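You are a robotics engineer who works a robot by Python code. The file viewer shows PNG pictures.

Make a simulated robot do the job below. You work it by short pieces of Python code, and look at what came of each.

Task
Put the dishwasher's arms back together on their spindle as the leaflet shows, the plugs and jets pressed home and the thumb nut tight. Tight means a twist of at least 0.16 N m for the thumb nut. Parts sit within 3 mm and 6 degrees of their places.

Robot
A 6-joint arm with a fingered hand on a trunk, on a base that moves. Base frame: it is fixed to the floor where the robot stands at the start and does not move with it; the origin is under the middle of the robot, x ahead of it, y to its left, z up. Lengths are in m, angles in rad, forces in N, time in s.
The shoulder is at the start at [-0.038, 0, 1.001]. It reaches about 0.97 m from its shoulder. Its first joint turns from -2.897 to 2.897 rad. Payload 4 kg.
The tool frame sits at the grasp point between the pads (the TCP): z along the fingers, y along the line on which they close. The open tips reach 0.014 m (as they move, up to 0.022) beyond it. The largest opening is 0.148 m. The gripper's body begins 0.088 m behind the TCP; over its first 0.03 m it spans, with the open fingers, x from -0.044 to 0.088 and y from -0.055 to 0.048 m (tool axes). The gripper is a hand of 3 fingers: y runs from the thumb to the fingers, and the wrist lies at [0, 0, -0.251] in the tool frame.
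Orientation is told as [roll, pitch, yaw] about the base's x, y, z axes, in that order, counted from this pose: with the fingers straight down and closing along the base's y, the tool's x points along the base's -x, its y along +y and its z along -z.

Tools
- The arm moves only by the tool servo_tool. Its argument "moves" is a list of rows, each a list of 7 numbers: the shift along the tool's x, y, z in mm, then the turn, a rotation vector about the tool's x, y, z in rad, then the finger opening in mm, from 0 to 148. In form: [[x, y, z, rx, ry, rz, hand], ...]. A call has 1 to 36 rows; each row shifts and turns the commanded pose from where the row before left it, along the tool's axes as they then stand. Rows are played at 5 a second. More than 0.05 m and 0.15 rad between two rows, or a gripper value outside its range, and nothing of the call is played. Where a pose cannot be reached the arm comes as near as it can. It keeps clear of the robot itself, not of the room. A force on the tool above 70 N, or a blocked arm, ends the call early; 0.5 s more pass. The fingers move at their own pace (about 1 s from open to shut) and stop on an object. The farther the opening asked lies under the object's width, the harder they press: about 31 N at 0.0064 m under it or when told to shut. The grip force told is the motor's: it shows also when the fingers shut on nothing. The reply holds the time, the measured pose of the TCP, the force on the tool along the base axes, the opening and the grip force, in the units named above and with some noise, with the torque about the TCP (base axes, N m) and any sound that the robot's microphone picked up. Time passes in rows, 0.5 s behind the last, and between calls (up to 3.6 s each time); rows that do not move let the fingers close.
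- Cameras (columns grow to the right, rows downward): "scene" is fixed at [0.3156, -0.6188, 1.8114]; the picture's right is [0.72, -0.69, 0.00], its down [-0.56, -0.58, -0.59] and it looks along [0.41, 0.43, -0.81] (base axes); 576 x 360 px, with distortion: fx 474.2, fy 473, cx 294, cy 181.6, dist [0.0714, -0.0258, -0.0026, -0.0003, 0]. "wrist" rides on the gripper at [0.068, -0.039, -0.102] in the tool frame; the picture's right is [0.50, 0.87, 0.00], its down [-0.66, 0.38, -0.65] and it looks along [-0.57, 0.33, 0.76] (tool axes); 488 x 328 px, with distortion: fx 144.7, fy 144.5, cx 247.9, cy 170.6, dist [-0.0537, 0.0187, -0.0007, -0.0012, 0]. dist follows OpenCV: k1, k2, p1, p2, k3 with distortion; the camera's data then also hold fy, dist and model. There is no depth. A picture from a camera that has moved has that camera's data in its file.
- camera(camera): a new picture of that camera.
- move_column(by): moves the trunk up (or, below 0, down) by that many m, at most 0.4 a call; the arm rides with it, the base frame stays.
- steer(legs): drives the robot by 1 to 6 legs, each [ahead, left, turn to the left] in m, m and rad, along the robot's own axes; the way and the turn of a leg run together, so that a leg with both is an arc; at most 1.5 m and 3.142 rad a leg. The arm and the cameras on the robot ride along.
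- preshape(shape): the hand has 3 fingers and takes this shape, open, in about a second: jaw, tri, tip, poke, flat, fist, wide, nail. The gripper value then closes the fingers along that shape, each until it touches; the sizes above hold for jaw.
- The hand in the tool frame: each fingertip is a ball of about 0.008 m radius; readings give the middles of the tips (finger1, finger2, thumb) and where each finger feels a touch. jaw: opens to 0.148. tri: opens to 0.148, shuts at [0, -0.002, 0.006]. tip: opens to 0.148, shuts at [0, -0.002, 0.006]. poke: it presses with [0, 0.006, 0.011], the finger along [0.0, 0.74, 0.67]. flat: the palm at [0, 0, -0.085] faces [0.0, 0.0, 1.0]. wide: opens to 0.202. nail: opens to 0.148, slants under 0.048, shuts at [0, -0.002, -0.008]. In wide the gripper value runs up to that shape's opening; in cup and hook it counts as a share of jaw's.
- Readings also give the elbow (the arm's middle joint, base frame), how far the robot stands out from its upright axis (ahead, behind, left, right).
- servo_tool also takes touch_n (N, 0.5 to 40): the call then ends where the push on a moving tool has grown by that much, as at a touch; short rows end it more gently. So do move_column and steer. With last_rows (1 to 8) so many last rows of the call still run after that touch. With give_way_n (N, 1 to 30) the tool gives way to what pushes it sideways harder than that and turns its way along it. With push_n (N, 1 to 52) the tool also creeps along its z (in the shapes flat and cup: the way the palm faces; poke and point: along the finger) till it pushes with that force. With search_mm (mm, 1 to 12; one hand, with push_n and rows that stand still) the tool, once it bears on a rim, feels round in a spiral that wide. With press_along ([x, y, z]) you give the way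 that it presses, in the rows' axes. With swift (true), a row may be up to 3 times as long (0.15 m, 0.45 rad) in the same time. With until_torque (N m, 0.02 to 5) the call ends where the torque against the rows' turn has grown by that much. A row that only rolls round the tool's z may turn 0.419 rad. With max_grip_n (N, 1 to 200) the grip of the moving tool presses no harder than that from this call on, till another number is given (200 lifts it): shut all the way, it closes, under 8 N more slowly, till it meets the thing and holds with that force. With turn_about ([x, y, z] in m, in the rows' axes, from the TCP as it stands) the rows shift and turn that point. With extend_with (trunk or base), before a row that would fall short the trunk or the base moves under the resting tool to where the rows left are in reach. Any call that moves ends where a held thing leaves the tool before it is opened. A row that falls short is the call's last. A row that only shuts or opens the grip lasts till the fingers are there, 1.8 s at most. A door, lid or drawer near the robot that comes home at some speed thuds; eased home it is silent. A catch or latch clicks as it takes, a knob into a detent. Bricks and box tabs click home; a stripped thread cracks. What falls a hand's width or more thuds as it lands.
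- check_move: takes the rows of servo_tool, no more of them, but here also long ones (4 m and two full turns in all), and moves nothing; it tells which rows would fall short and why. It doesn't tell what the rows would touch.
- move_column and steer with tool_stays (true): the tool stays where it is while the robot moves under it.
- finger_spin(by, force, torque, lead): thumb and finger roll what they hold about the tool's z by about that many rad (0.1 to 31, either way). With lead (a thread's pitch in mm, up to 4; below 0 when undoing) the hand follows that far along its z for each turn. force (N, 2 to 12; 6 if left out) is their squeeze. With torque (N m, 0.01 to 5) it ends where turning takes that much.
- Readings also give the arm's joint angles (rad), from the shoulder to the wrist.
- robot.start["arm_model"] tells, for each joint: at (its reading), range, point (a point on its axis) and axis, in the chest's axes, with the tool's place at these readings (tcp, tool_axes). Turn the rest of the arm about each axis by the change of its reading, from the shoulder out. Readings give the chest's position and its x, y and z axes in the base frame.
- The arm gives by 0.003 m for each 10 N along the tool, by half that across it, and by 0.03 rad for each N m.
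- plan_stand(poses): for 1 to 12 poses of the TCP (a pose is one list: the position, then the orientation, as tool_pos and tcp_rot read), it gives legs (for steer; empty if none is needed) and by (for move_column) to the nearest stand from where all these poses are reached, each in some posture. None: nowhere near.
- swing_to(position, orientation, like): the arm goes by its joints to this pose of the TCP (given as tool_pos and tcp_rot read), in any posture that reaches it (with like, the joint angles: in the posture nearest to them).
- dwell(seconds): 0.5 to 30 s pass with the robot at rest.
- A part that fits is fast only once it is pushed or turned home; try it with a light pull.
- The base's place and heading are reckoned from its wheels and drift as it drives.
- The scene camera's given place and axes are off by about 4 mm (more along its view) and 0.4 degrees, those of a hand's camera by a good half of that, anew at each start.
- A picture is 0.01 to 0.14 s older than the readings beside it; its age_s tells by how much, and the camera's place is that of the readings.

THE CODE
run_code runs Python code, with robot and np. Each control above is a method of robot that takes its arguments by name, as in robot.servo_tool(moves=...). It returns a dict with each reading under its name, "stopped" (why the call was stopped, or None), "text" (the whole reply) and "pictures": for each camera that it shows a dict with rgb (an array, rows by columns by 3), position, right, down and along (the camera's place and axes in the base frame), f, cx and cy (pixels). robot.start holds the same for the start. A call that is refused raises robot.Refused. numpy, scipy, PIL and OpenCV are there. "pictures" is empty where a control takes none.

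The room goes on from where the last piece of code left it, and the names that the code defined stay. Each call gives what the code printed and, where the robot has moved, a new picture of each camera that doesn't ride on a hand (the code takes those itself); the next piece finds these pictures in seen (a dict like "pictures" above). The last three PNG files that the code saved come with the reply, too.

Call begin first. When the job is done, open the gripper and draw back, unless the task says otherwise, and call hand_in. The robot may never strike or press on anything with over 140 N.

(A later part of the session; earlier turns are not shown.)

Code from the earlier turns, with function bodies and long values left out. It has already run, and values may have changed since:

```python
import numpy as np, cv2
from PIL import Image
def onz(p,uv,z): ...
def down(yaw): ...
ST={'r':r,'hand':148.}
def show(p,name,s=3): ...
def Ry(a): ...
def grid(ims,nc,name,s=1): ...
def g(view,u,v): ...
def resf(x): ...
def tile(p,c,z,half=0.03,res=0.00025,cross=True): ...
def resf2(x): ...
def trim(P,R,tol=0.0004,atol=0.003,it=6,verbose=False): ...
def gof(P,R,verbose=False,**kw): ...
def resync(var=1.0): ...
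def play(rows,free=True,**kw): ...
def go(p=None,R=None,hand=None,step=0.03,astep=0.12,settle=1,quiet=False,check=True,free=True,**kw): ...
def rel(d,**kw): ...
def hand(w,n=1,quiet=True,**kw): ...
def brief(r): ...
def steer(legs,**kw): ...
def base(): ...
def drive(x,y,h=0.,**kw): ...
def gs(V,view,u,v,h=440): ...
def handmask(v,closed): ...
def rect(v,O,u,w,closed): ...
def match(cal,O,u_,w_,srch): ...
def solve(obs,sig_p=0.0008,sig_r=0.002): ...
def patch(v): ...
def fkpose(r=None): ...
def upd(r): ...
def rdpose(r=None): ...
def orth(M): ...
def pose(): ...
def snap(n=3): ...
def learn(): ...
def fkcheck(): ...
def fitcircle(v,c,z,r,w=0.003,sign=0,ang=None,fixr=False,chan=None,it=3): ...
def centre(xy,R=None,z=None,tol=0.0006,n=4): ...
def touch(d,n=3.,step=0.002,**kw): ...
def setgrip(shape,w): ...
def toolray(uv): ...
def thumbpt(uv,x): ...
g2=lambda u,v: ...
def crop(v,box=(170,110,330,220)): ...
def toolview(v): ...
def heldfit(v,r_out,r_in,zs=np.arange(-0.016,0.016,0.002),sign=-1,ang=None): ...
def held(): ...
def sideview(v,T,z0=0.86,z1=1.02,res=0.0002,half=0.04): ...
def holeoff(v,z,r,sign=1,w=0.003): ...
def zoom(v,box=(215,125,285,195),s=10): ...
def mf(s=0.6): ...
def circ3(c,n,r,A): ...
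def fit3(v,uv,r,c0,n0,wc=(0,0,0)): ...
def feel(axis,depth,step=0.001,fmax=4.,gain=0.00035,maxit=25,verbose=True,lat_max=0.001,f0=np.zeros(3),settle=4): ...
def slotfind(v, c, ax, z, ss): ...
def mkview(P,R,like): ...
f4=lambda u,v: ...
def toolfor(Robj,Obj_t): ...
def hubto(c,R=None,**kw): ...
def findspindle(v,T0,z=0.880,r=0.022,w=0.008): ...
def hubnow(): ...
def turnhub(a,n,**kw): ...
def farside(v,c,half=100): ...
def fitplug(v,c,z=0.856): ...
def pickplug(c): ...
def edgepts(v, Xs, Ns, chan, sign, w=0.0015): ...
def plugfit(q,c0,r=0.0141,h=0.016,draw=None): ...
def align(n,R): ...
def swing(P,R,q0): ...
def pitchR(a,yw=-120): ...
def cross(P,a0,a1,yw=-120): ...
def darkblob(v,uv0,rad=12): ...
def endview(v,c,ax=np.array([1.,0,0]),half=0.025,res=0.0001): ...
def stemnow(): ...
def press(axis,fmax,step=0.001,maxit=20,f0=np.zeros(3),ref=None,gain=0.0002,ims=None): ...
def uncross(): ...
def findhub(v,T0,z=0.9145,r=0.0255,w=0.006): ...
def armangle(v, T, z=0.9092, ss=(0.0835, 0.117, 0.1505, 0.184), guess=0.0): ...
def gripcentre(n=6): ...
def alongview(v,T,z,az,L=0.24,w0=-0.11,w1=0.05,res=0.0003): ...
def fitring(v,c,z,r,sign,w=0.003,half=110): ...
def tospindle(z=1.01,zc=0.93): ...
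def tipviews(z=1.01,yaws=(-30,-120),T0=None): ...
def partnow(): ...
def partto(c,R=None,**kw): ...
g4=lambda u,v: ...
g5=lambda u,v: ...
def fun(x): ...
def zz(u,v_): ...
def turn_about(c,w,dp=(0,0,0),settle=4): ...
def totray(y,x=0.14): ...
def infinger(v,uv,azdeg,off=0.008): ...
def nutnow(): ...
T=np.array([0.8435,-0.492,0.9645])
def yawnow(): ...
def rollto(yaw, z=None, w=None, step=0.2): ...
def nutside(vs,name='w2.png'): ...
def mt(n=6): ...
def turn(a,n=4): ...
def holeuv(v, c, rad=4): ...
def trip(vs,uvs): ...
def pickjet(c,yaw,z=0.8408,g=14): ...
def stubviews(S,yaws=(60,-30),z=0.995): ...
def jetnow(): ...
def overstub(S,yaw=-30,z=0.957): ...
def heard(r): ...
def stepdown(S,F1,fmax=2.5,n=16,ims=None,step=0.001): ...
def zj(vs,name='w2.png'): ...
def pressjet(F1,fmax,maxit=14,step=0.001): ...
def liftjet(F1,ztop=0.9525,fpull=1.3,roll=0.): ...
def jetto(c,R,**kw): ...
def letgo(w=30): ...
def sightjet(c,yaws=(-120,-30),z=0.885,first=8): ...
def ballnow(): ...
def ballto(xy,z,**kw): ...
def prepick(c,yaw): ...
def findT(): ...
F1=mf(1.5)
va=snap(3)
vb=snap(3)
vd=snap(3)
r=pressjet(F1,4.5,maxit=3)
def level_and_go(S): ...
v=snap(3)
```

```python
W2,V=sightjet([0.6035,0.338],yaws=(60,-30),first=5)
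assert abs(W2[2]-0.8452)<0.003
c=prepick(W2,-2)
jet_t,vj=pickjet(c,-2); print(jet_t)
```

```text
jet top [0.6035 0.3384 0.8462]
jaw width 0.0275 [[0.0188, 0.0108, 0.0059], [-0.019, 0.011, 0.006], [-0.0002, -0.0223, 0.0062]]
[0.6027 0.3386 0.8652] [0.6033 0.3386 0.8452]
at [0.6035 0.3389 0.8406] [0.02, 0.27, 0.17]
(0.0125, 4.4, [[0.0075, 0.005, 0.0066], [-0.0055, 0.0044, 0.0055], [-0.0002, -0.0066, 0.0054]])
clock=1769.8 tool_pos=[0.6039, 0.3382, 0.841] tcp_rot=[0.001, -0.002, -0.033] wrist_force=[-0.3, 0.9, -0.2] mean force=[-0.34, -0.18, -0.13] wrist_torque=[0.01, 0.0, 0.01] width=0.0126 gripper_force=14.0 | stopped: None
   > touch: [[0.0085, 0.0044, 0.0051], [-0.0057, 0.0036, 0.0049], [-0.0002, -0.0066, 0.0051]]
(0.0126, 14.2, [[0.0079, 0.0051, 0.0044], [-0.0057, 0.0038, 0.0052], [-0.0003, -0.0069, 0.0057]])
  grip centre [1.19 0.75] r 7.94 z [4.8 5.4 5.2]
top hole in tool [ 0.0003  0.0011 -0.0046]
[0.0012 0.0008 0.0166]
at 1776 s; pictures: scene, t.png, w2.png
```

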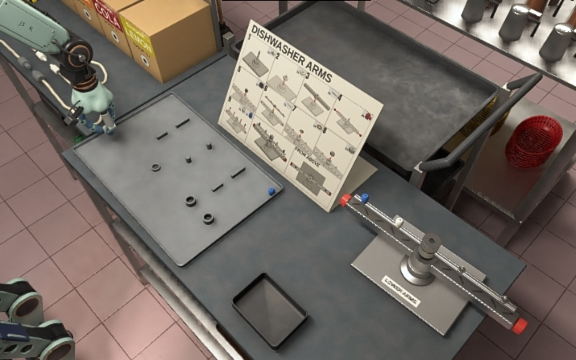

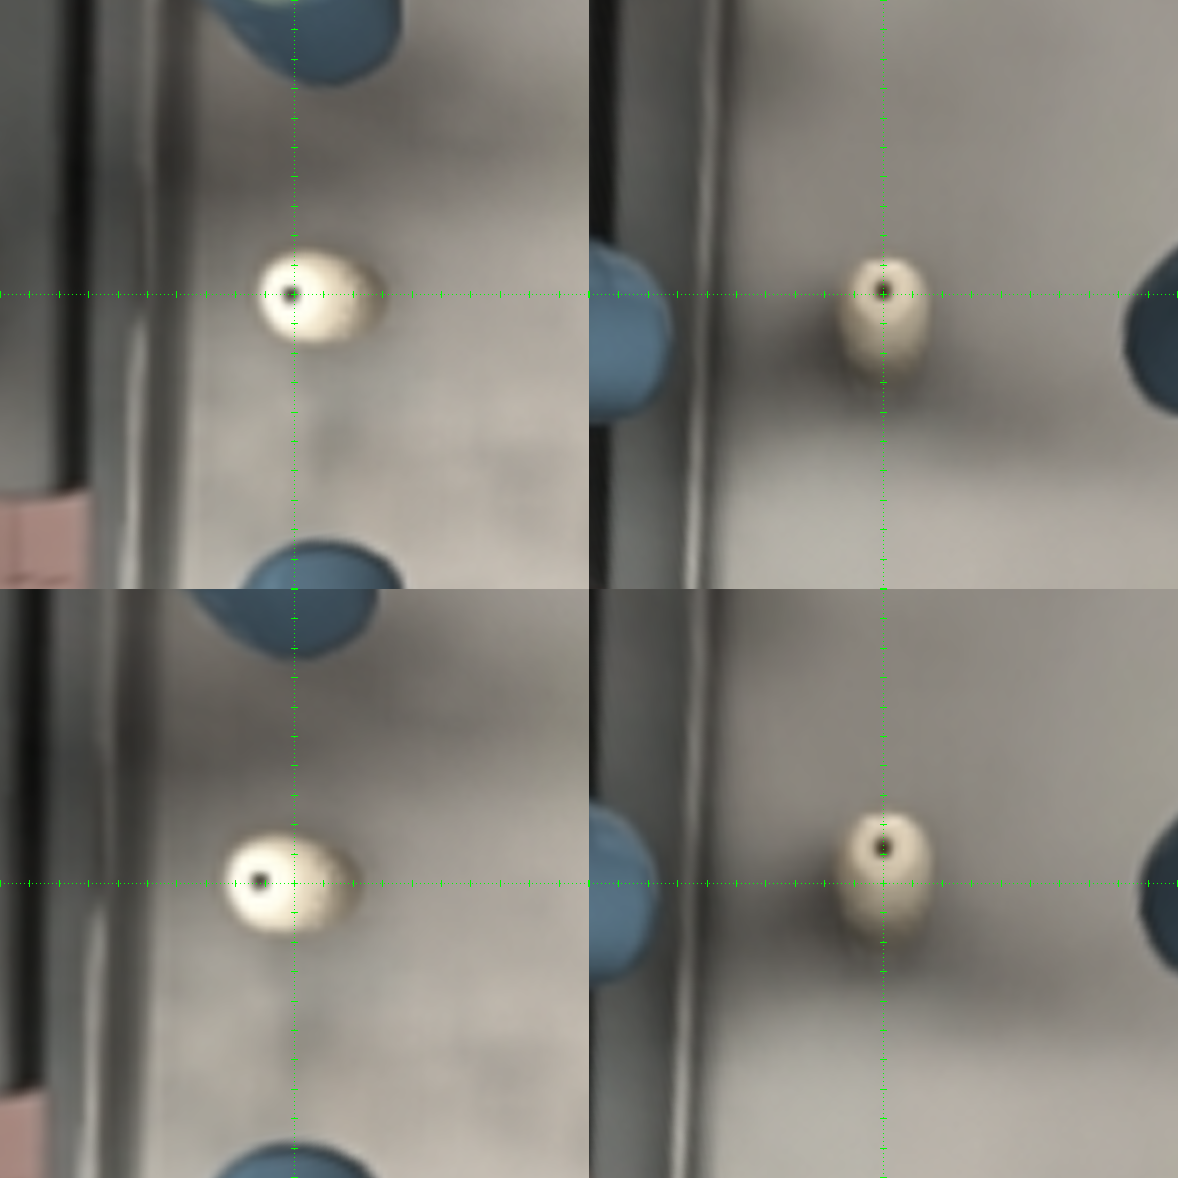

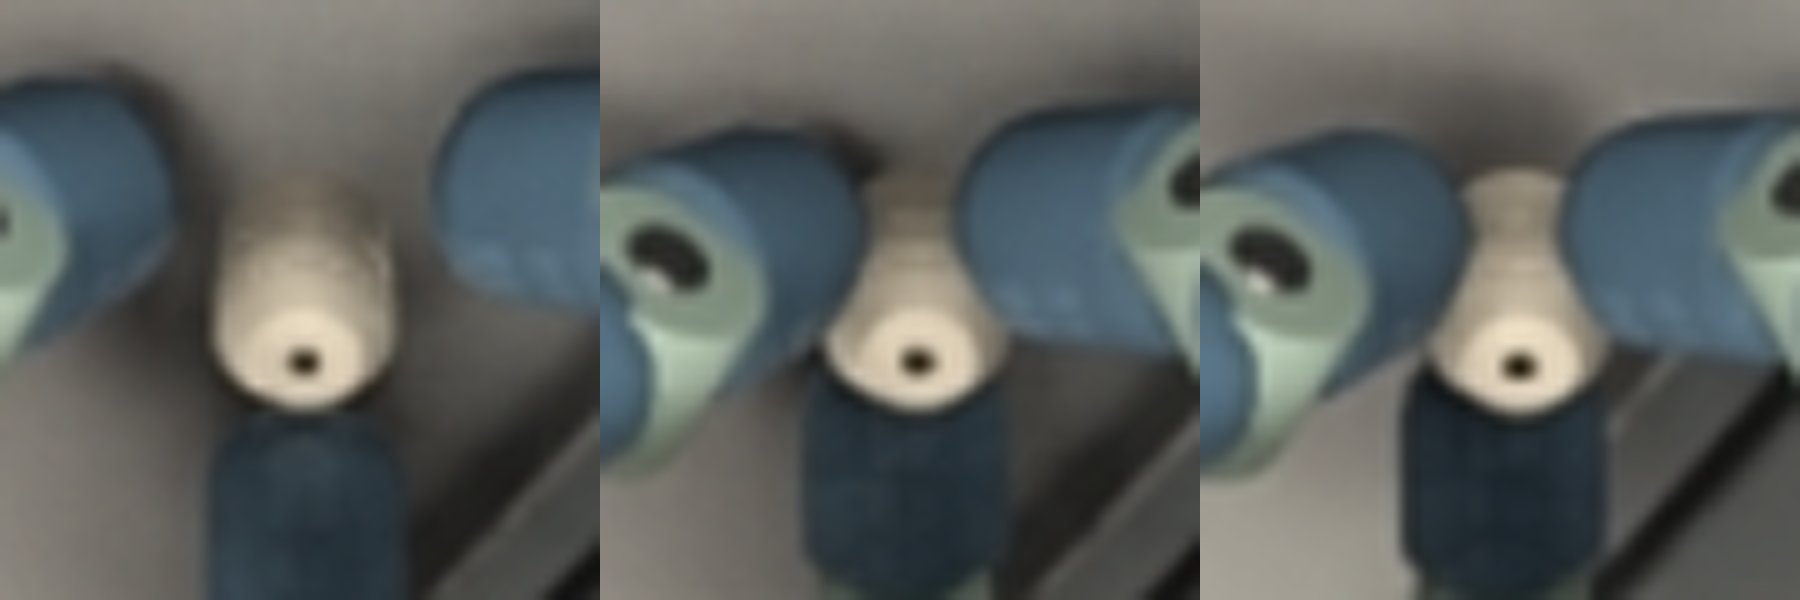

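```python
def tospindle(z=1.03,zc=0.92,y=-0.485):
    b=base(); bx=T[0]-0.682
    go([b[0]+0.47,b[1],zc],down(np.radians(-60)),step=0.02,astep=0.08,quiet=True)
    drive(bx-0.006,y)
    if abs(base()[0]-bx)>0.006 or abs(base()[1]-y)>0.02: drive(bx,y)
    go([0.67,y,z],down(np.radians(-60)),step=0.02,quiet=True)
rel([0,0,0.05],step=0.015,quiet=True)
tospindle(); print(held())
T[0]+=0.003
X,v0=findT(); T[:2]=X[:2]-[0.0006,0]
azr=np.radians(92.0); er=np.array([np.cos(azr),np.sin(azr),0])
S=T-0.075*er
V=stubviews(S,yaws=(-120,-30),z=1.0); print(S)
```

```text
dt 7.2 base [0.1665, -0.4894, 0.006] [0.528, 0.26, 0.349, 0.26] [-0.309, 0.008]
clock=1787.4 tool_pos=[0.6378, -0.4837, 0.9186] tcp_rot=[-0.002, 0.003, -1.04] wrist_force=[0.1, 0.1, -0.5] wrist_torque=[0.03, 0.03, -0.01] width=0.012 gripper_force=14.2 | stopped: None
   > touch: [[0.0082, 0.0045, 0.0059], [-0.0062, 0.0047, 0.0063], [-0.0003, -0.0071, 0.0046]]
(0.012, 14.1, [[0.0081, 0.005, 0.0045], [-0.007, 0.0053, 0.0061], [0.0004, -0.0069, 0.0049]])
[ 0.8543 -0.4958  0.9675] 0.018 0.00037004151321478815
(array([ 0.8541, -0.5694,  0.9435]), 0.007, 0.00021062771206597445)
(array([ 0.8554, -0.5708,  0.9435]), 0.007, 0.0003085714552458186)
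[ 0.8563 -0.5707  0.9645]
at 1800 s; pictures: scene, w.png, t.png
```

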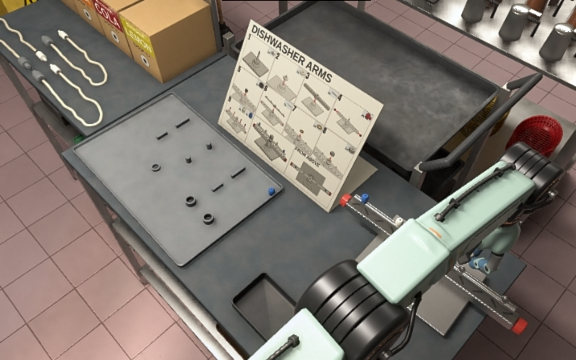

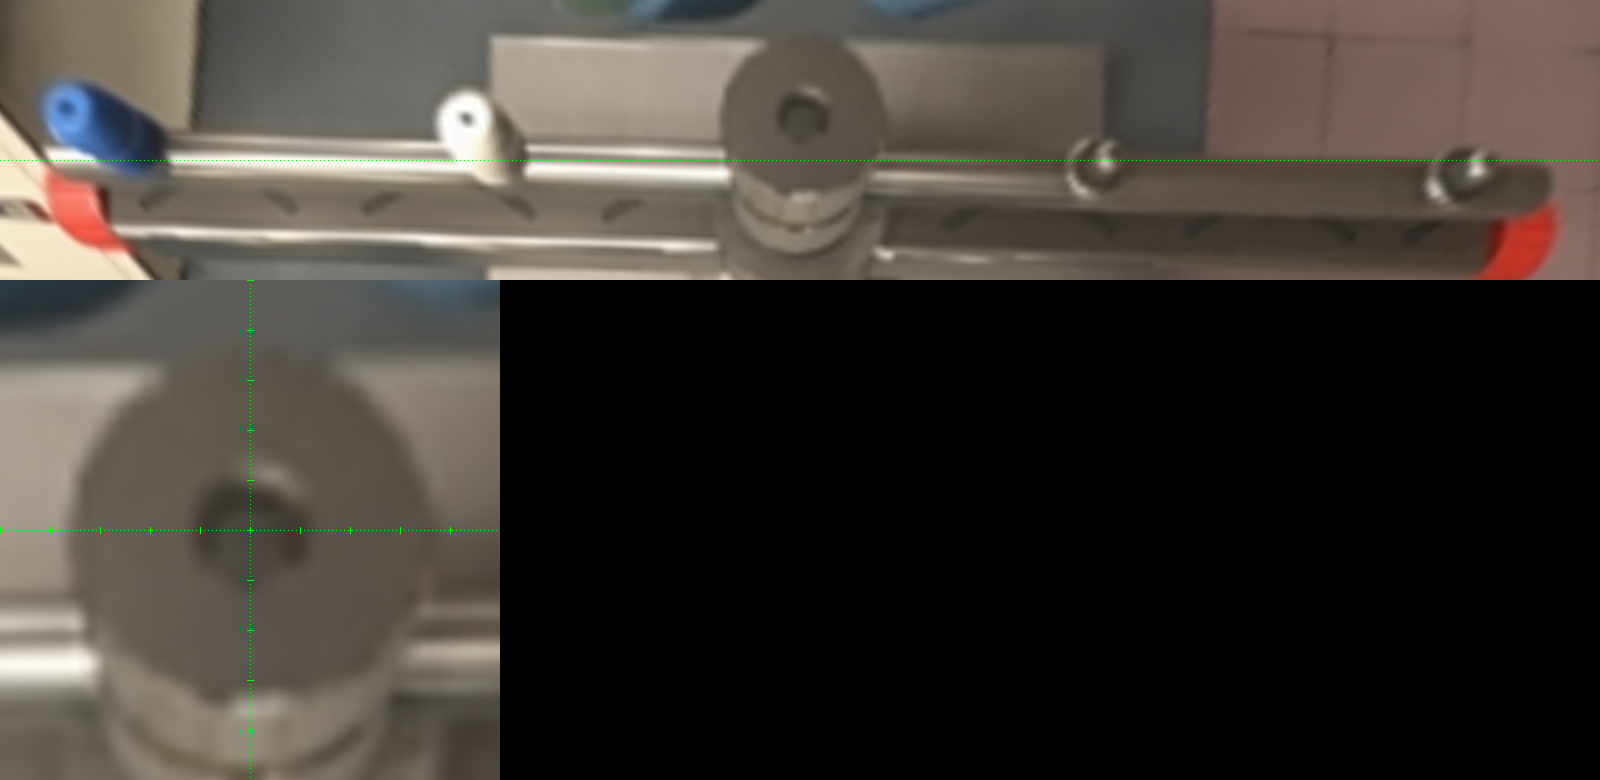

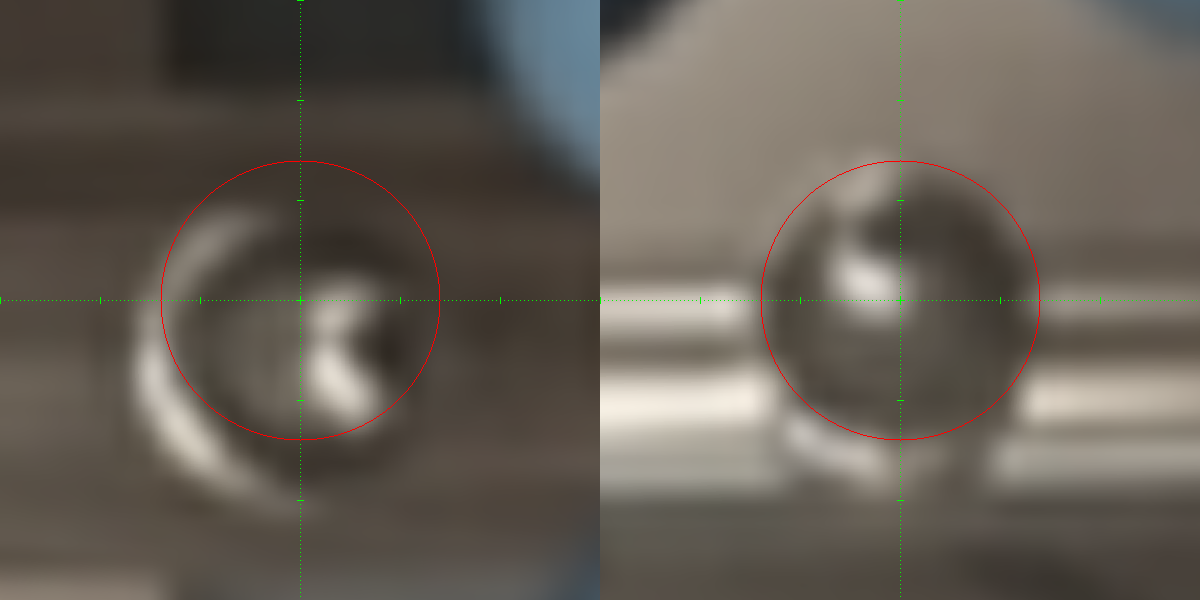

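```python
S=np.array([0.8541,-0.5705,0.9435])
overstub(S); F1=mf(1.5); va=snap(3)
stepdown(S,F1,fmax=1.7,n=20); vb=snap(3); zj([va,vb])
```

```text
over [ 0.8539 -0.57    0.9558]
[ 854.2 -570.   955.5] [-0.1  0.4 -0.1] 0.0118 []
[ 854.2 -570.   953.4] [ 0.1  0.3 -0.1] 0.0118 []
[ 854.5 -570.   953.4] [ 0.1  0.2 -0.2] 0.0118 []
[ 854.5 -570.   953.4] [ 0.2  0.  -0.5] 0.0118 []
[ 854.9 -570.8  951.5] [ 0.2  0.1 -0.5] 0.0118 []
[ 853.4 -570.7  950. ] [ 0.  -0.1 -0.2] 0.0118 []
[ 853.4 -572.1  949.6] [ 0.3  0.2 -0.3] 0.0118 []
[ 855.  -570.9  949.1] [ 0.2 -0.1 -0.1] 0.0118 []
[ 854.2 -570.8  947.1] [-0.1  0.3  0.4] 0.0118 []
[ 853.5 -570.   946.4] [ 0.3  0.1 -0.1] 0.0118 []
[ 852.8 -570.   945.5] [ 0.4 -0.3 -0.3] 0.0118 []
[ 852.9 -570.   944. ] [0.2 0.1 0. ] 0.0118 []
[ 853.1 -570.   943.7] [ 0.1 -0.  -0.1] 0.0119 []
[ 852.9 -570.   942.3] [ 0.6 -0.4 -0.1] 0.0125 []
[ 853.5 -570.1  941.6] [0.2 0.2 0.3] 0.0125 []
[ 853.2 -570.2  939.5] [ 0.2 -0.4  0.7] 0.0124 []
[ 854.2 -570.4  939.1] [0.3 0.6 1.1] 0.0126 ['heard: snap']
[ 854.1 -570.4  939.1] [0.3 0.4 1.2] 0.0129 []
[ 855.3 -570.6  938.4] [-0.6 -0.2  4. ] 0.0123 []
at 1826 s; pictures: scene, w2.png
```

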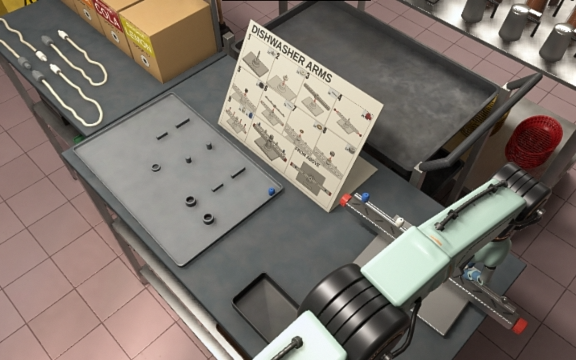

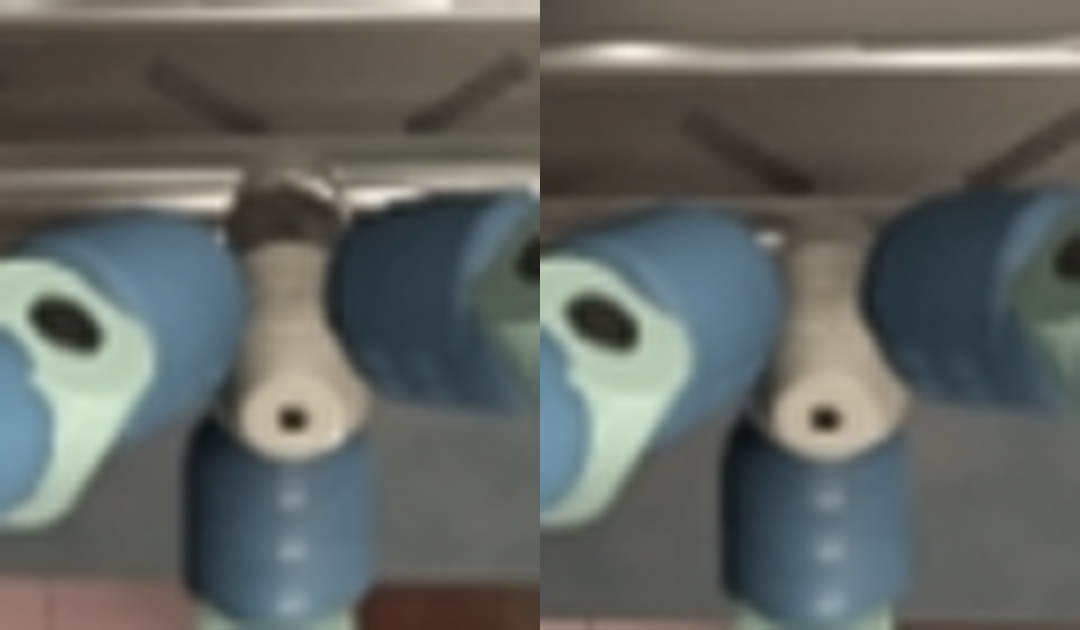

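```python
r=pressjet(F1,4.5,maxit=3)
liftjet(F1,ztop=0.948,fpull=1.3,roll=-1.2)
level_and_go(np.array([0.8545,-0.5702]))
```

```text
[ 854.2 -570.5  937.9] [ 0.4 -1.1  5.4] 0.0125 13.9 [0.0067 0.0055 0.0055] [] None
[ 854.5 -571.5  938.2] [-0.   0.6  2.5] 0.0125 [0.005, 0.008, -0.522] []
[ 854.4 -570.   940.3] [0.  0.6 0.8] 0.0126 [0.015, 0.014, -0.523] []
[ 854.3 -571.   942.1] [-0.1  0.  -0. ] 0.0118 [0.007, 0.008, -0.525] []
[ 854.3 -570.3  944.1] [-0.   1.2 -0.6] 0.0124 [-0.004, 0.002, -0.524] []
[ 854.1 -570.3  945.4] [ 0.3  2.  -1.6] 0.0115 [-0.013, -0.002, -0.524] []
[ 0.8547 -0.5703  0.9441] [0.25, 1.82, -0.6]
(0.0303, 0.0, None) [-0.5, 0.0, -0.1]
at 1843 s; pictures: scene, w.png, w2.png
```

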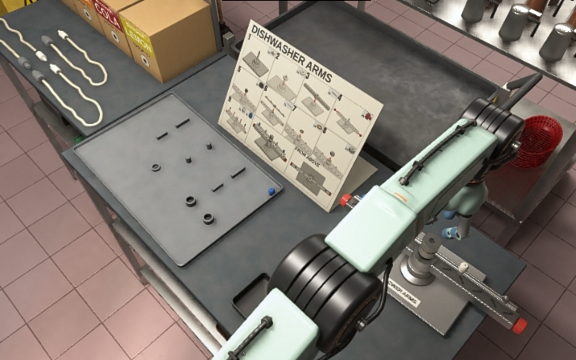

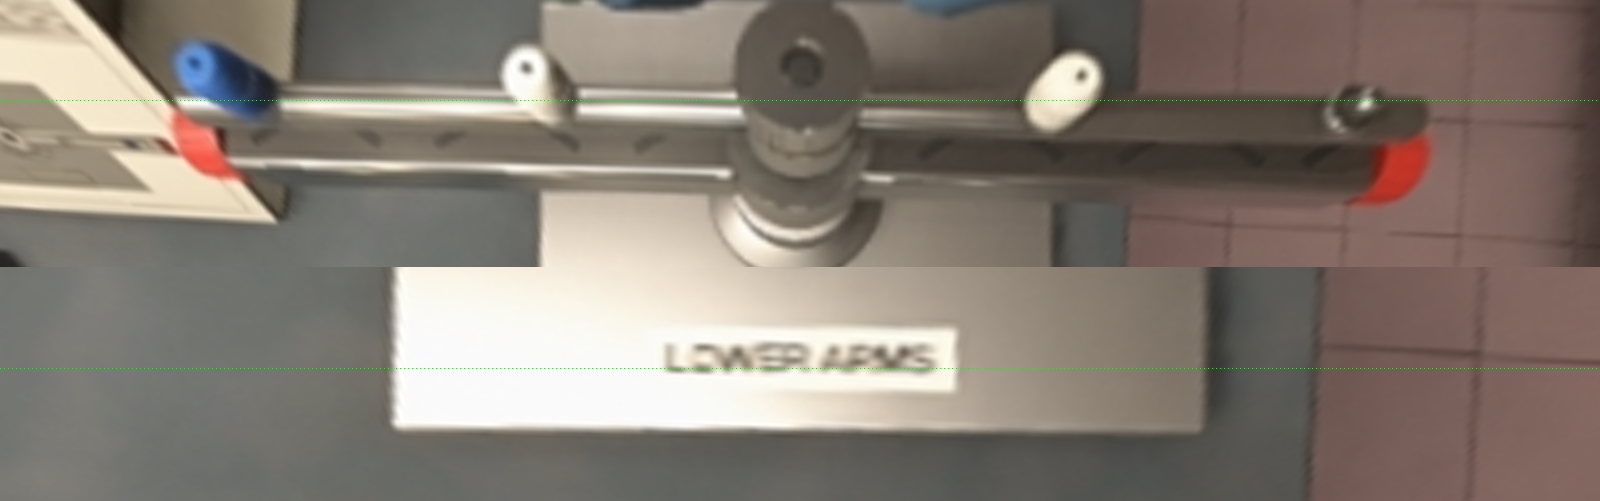

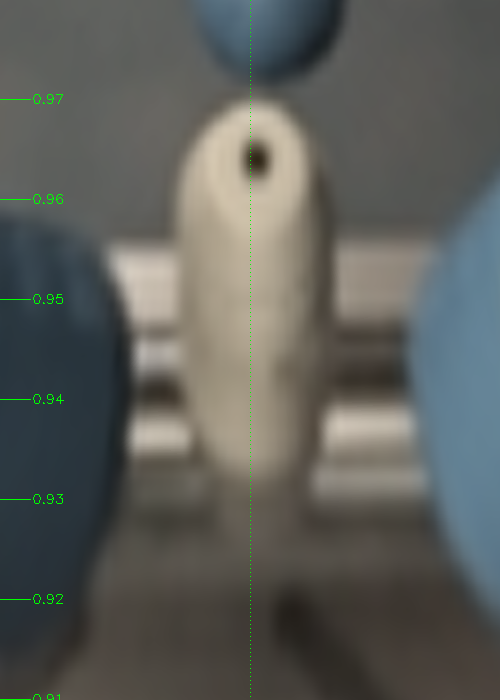

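```python
totray(-0.10,x=0.15)
hand(70,1,max_grip_n=14)
go([0.765,-0.095,0.91],down(np.radians(-30)),quiet=True,settle=2); v=snap(3)
Image.fromarray(tile(v,[0.775,-0.095],0.8452,0.08,0.0002)).save('t.png'); show(v,'w.png',2)
```

```text
dt 3.7 base [0.1412, -0.1016, 0.004] [0.533, 0.26, 0.351, 0.26] [-0.309, 0.008]
clock=1849.6 tool_pos=[0.6163, -0.1017, 1.01] tcp_rot=[0.001, 0.0, -1.054] wrist_force=[0.4, 0.8, -0.6] wrist_torque=[-0.03, 0.0, 0.01] width=0.0303 gripper_force=0.1 | stopped: None
[ 0.1412 -0.1016  0.004 ]
at 1852 s; pictures: scene, t.png, w.png
```

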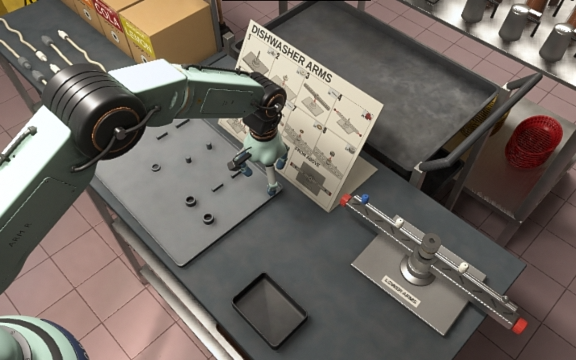

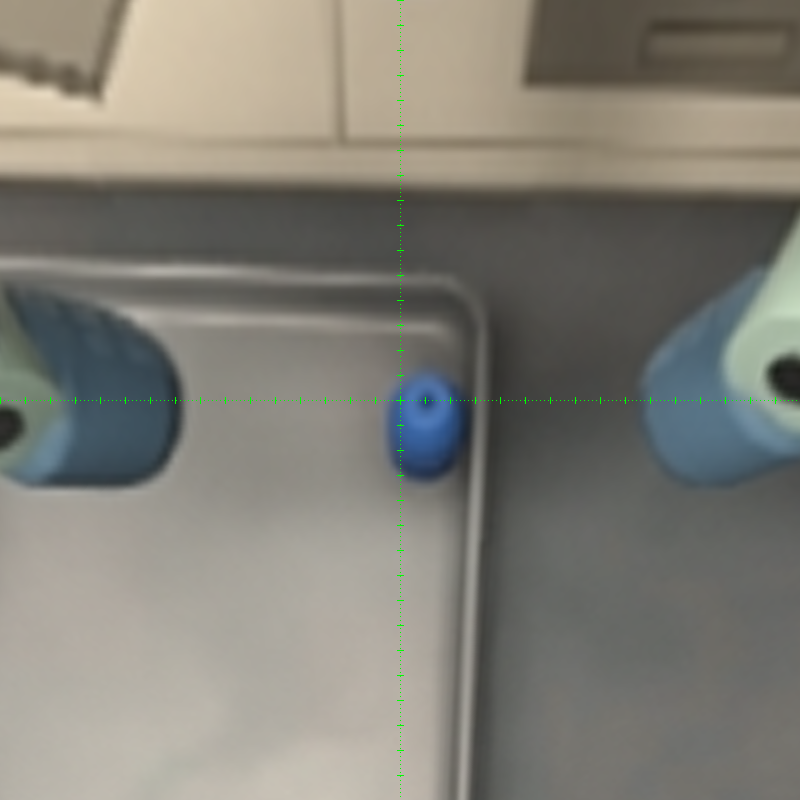

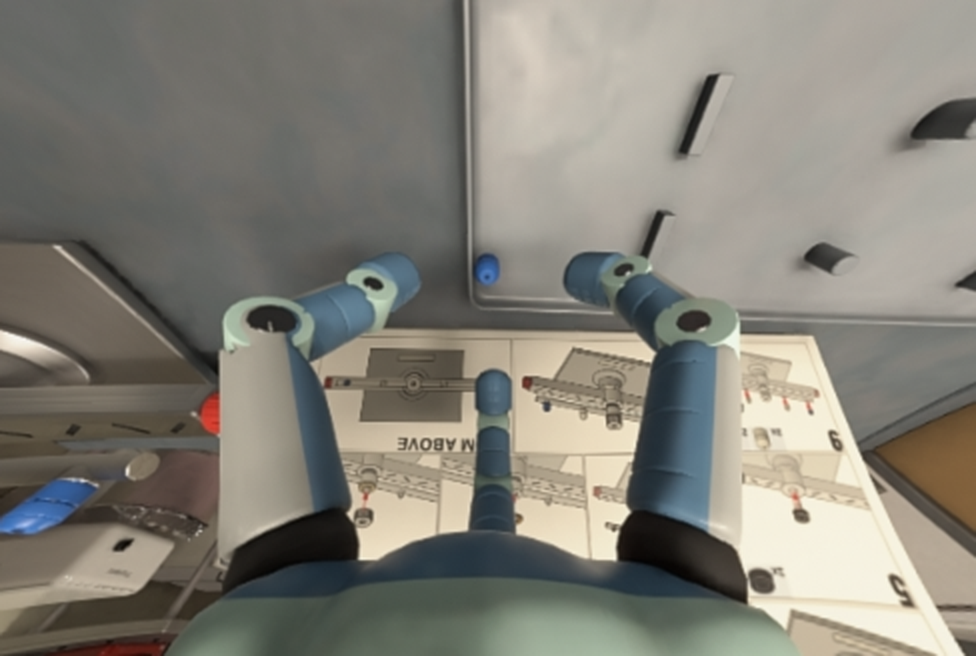

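```python
hand(56,1)
B2,V=sightjet([0.7745,-0.100],yaws=(-120,-30,60),z=0.89,first=4)
ims=[]
for z in (0.831,0.835):
    ims+=[tile(v,B2,z,0.035,0.00012) for v in V]
grid(ims,3,'t.png')
```

```text
jet top [ 0.7738 -0.1002  0.8461]
at 1863 s; pictures: scene, t.png
```

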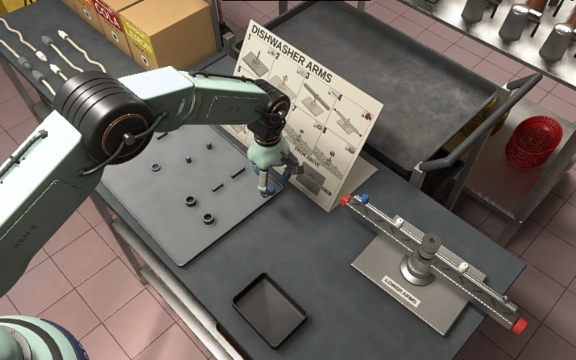

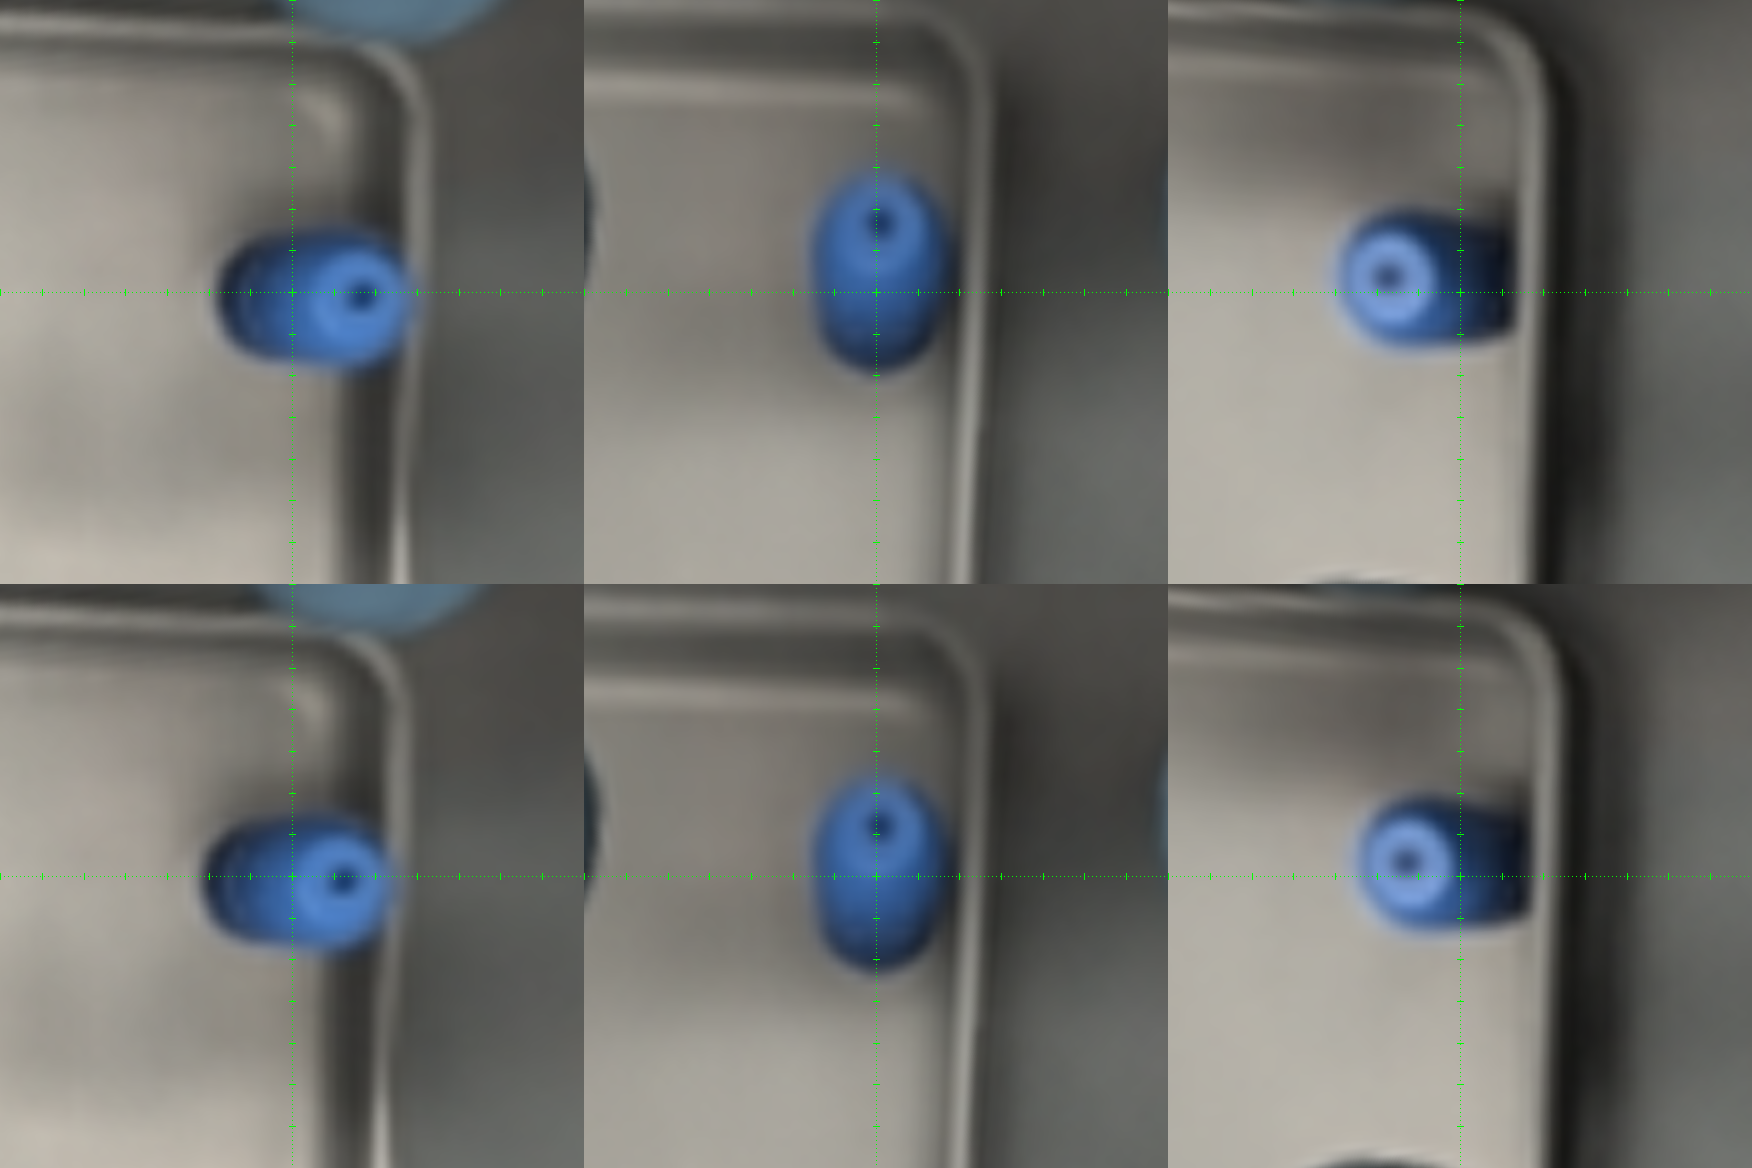

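```python
B2=np.array([0.7740,-0.1002,0.8452])
go([0.76,-0.10,0.90],down(np.radians(60)),quiet=True)
upd(robot.preshape(shape='poke')); ST['hand']=0.; upd(robot.dwell(seconds=1.0))
Rp=Ry(np.radians(-12))@down(np.radians(74))
ballto(B2[:2]+[0.019,-0.001],0.875,quiet=True,settle=2)
r=ballto(B2[:2]+[0.019,-0.001],0.857,step=0.004,quiet=True,settle=3); print(ballnow()-np.r_[B2[:2],0])
va=snap(3); print(onz(va,holeuv(va,B2),0.8452)-B2)
r=ballto(B2[:2]+[0.019,-0.001],0.8375,step=0.0015,settle=3,touch_n=1.5); print(ballnow()-np.r_[B2[:2],0])
vb=snap(3); print(onz(vb,holeuv(vb,B2),0.8452)-B2)
grid([cv2.resize(x['rgb'][110:200,206:306],None,fx=8,fy=8,interpolation=cv2.INTER_CUBIC) for x in (va,vb)],2,'w2.png')
```

```text
[ 0.0187 -0.0005  0.8556]
[-0.0002  0.0005  0.    ]
clock=1872.9 tool_pos=[0.7913, -0.1017, 0.8436] tcp_rot=[-0.2, -0.057, 1.296] wrist_force=[-0.8, 0.0, 1.5] mean force=[-0.31, -0.02, 0.09] wrist_torque=[0.01, 0.0, -0.02] width=0.0 gripper_force=0.1 | stopped: None
[ 0.0177 -0.0009  0.8369]
[0.0029 0.0024 0.    ]
at 1873 s; pictures: scene, w2.png
```

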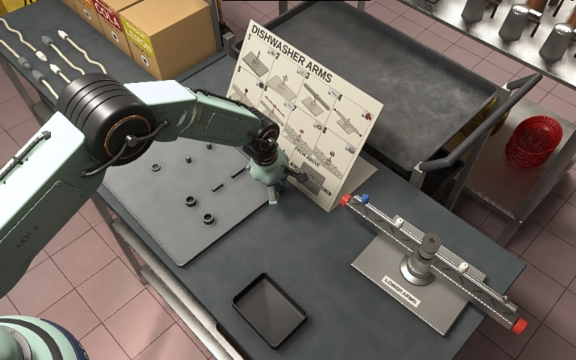

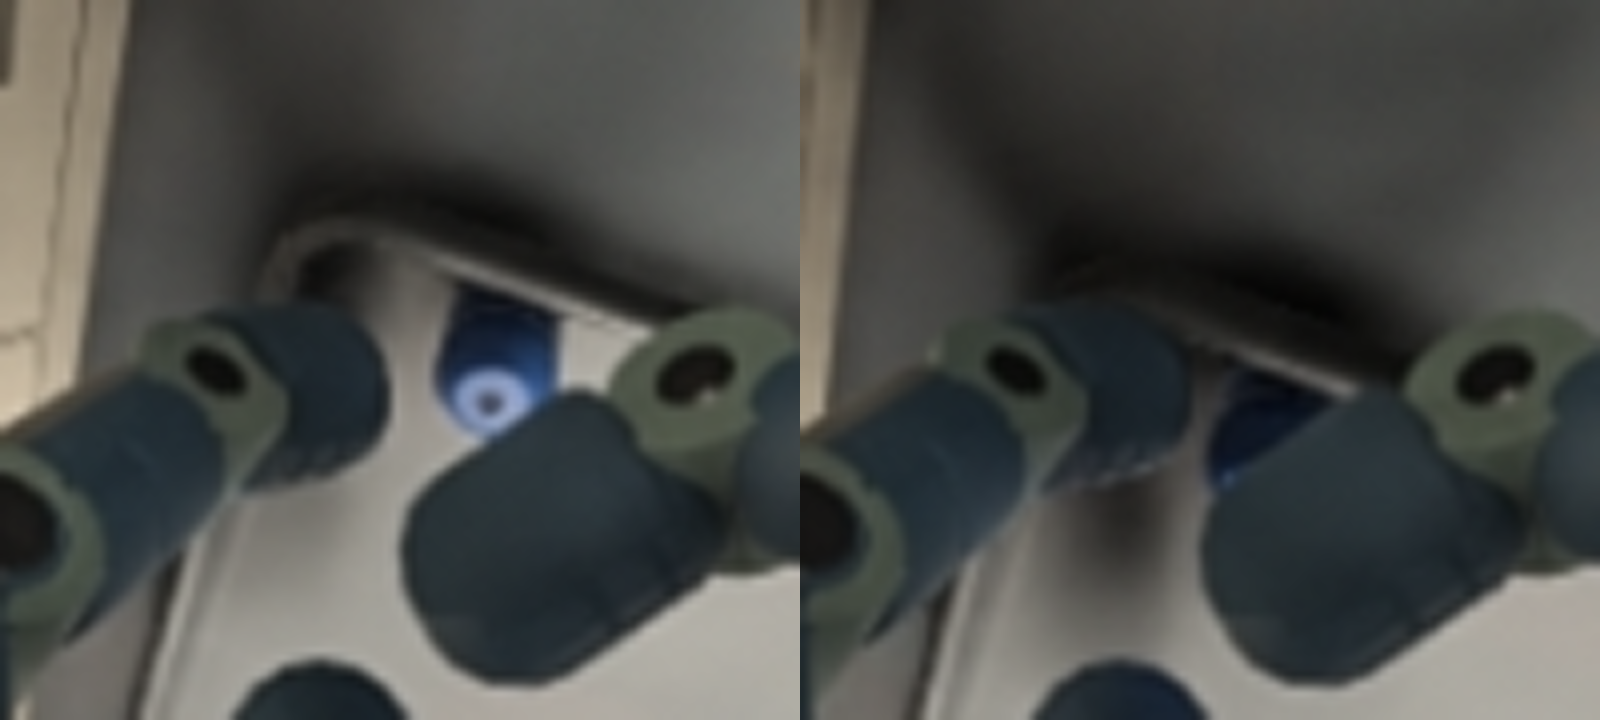

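```python
for dy in (-0.002,-0.003,-0.004):
    r=ballto(B2[:2]+[0.0185,dy],0.8372,step=0.001,settle=4,quiet=True); print(ballnow()-np.r_[B2[:2],0],r['mean force'],r.get('touch'))
    if r['mean force'][1]>0.6 or r.get('touch'): break
dy0=dy+0.0004
for dx in (0.012,0.005,-0.002):
    r=ballto(B2[:2]+[dx,dy0+0.04*(0.0185-dx)],0.8372,step=0.001,settle=3,touch_n=2.5,quiet=True); print(ballnow()-np.r_[B2[:2],0],r['mean force'],r.get('touch'))
    if r['stopped']: break
Pb=ST['cmd'][0].copy()
rel([0.003,0,0],step=0.001,quiet=True); rel([0,0,0.028],step=0.004,quiet=True,settle=2)
x=snap(4); Jn=onz(x,holeuv(x,B2+[-0.017,0.002,0],6),0.8452); print(Jn-B2)
Image.fromarray(tile(x,Jn,0.8452,0.04,0.00012)).save('t.png')
```

```text
[ 0.0191 -0.0022  0.838 ] [-0.11, 0.12, 0.09] None
[ 0.0189 -0.002   0.8377] [0.14, 0.11, 0.07] None
[ 0.0186 -0.004   0.8384] [0.09, 0.6, 0.4] [None, None, [0.0071, -0.0012, 0.009]]
[ 0.0127 -0.0016  0.8363] [0.25, 0.1, 0.05] None
[ 0.0059 -0.003   0.8375] [0.14, 0.5, 0.01] [None, None, [0.0077, -0.0015, 0.0096]]
[-0.0026 -0.0026  0.8377] [0.5, 0.96, 0.48] [None, None, [0.0063, -0.0011, 0.0093]]
[-0.0167  0.0034  0.    ]
at 1887 s; pictures: scene, t.png
```

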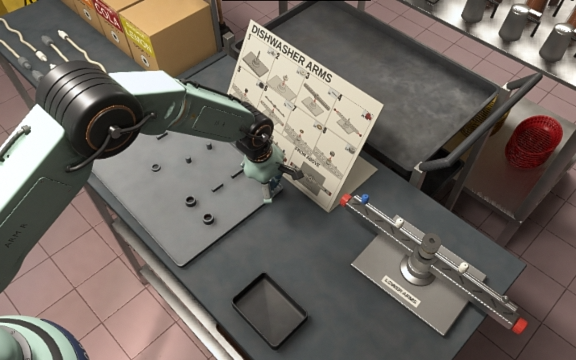

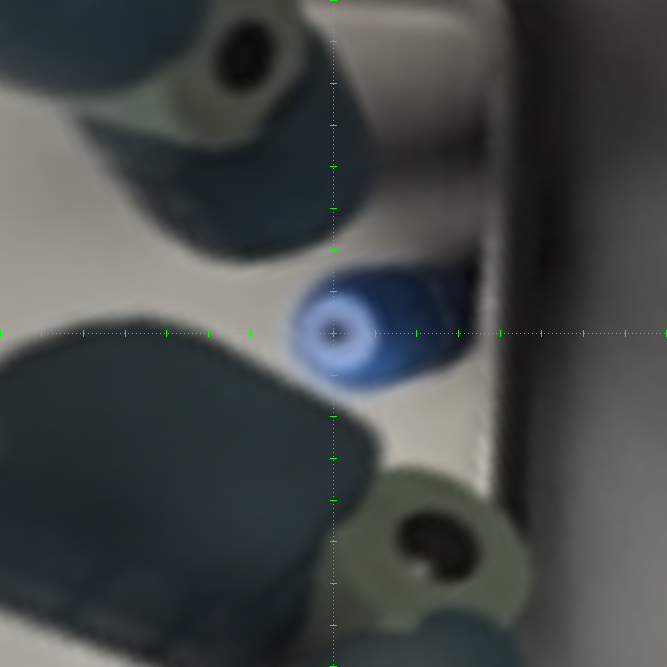

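```python
def pushpath(pts,z=0.8365,guess=(-0.013,0.008)):
    r=ballto(B2[:2]+pts[0],z+0.022,step=0.004,quiet=True,settle=1)
    r=ballto(B2[:2]+pts[0],z,step=0.002,settle=2,touch_n=2.,quiet=True); assert not r['stopped']
    for p in pts[1:]:
        r=ballto(B2[:2]+p,z,step=0.001,settle=2,touch_n=2.5,quiet=True); print(ballnow()-np.r_[B2[:2],0],r['mean force'],r.get('touch'))
        if r['stopped']: break
    rel([0.003,-0.001,0],step=0.001,quiet=True); rel([0,0,0.035],step=0.004,quiet=True,settle=2)
    x=snap(4); g=np.r_[B2[:2]+pts[-1]+guess,0.8452]; Jn=onz(x,holeuv(x,g,6),0.8452); print(Jn-B2)
    Image.fromarray(tile(x,Jn,0.8452,0.04,0.00012)).save('t.png'); return Jn
Jn=pushpath([np.array(p) for p in [(0.001,-0.0015),(-0.009,-0.0012),(-0.019,0.0035)]])
```

```text
[-0.0111  0.0001  0.8368] [0.05, 0.03, -0.01] None
[-0.0182  0.0045  0.8363] [-0.46, -0.09, -0.08] None
[-0.033   0.0091  0.    ]
at 1899 s; pictures: scene, t.png
```

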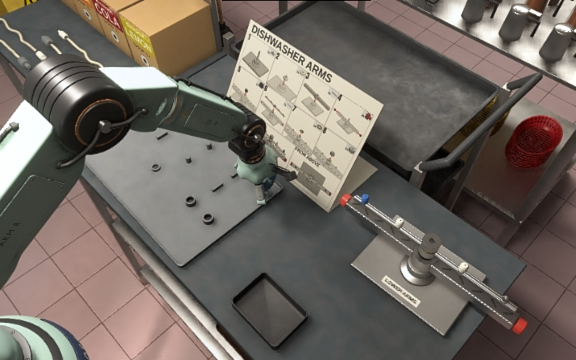

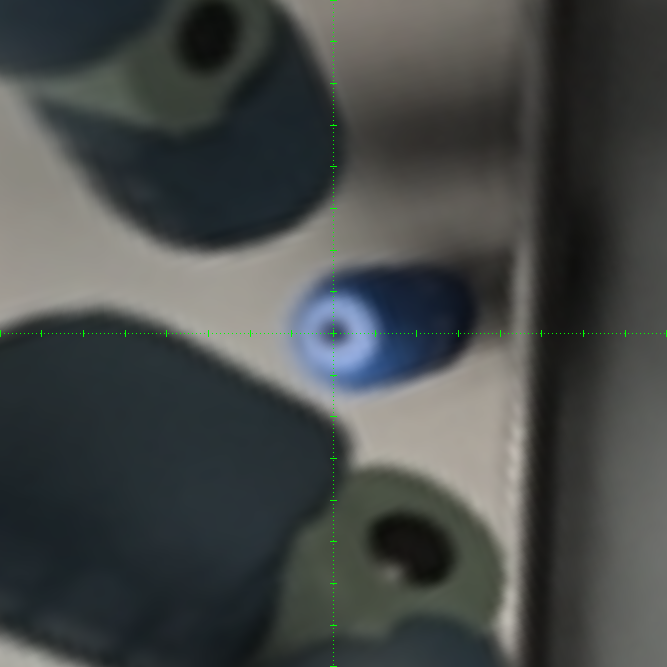

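```python
Jn=pushpath([np.array(p) for p in [(-0.0165,-0.0005),(-0.025,0.0038),(-0.034,0.0098)]],z=0.835)
rel([0,0,0.02],step=0.008,quiet=True)
go([Jn[0],Jn[1],0.895],down(np.radians(60)),quiet=True)
setgrip('jaw',60)
B2b,V=sightjet(Jn,yaws=(60,-30),first=4)
```

```text
[-0.0245  0.0044  0.8342] [0.25, -0.03, 0.04] None
[-0.0336  0.0106  0.8362] [-0.33, 0.3, 0.27] None
[-0.0493  0.0149  0.    ]
jaw width 0.0603 [[0.0322, 0.0199, 0.0056], [-0.0332, 0.0195, 0.0058], [0.0004, -0.0379, 0.0053]]
jet top [ 0.7248 -0.0856  0.8471]
at 1923 s; pictures: scene, t.png
```

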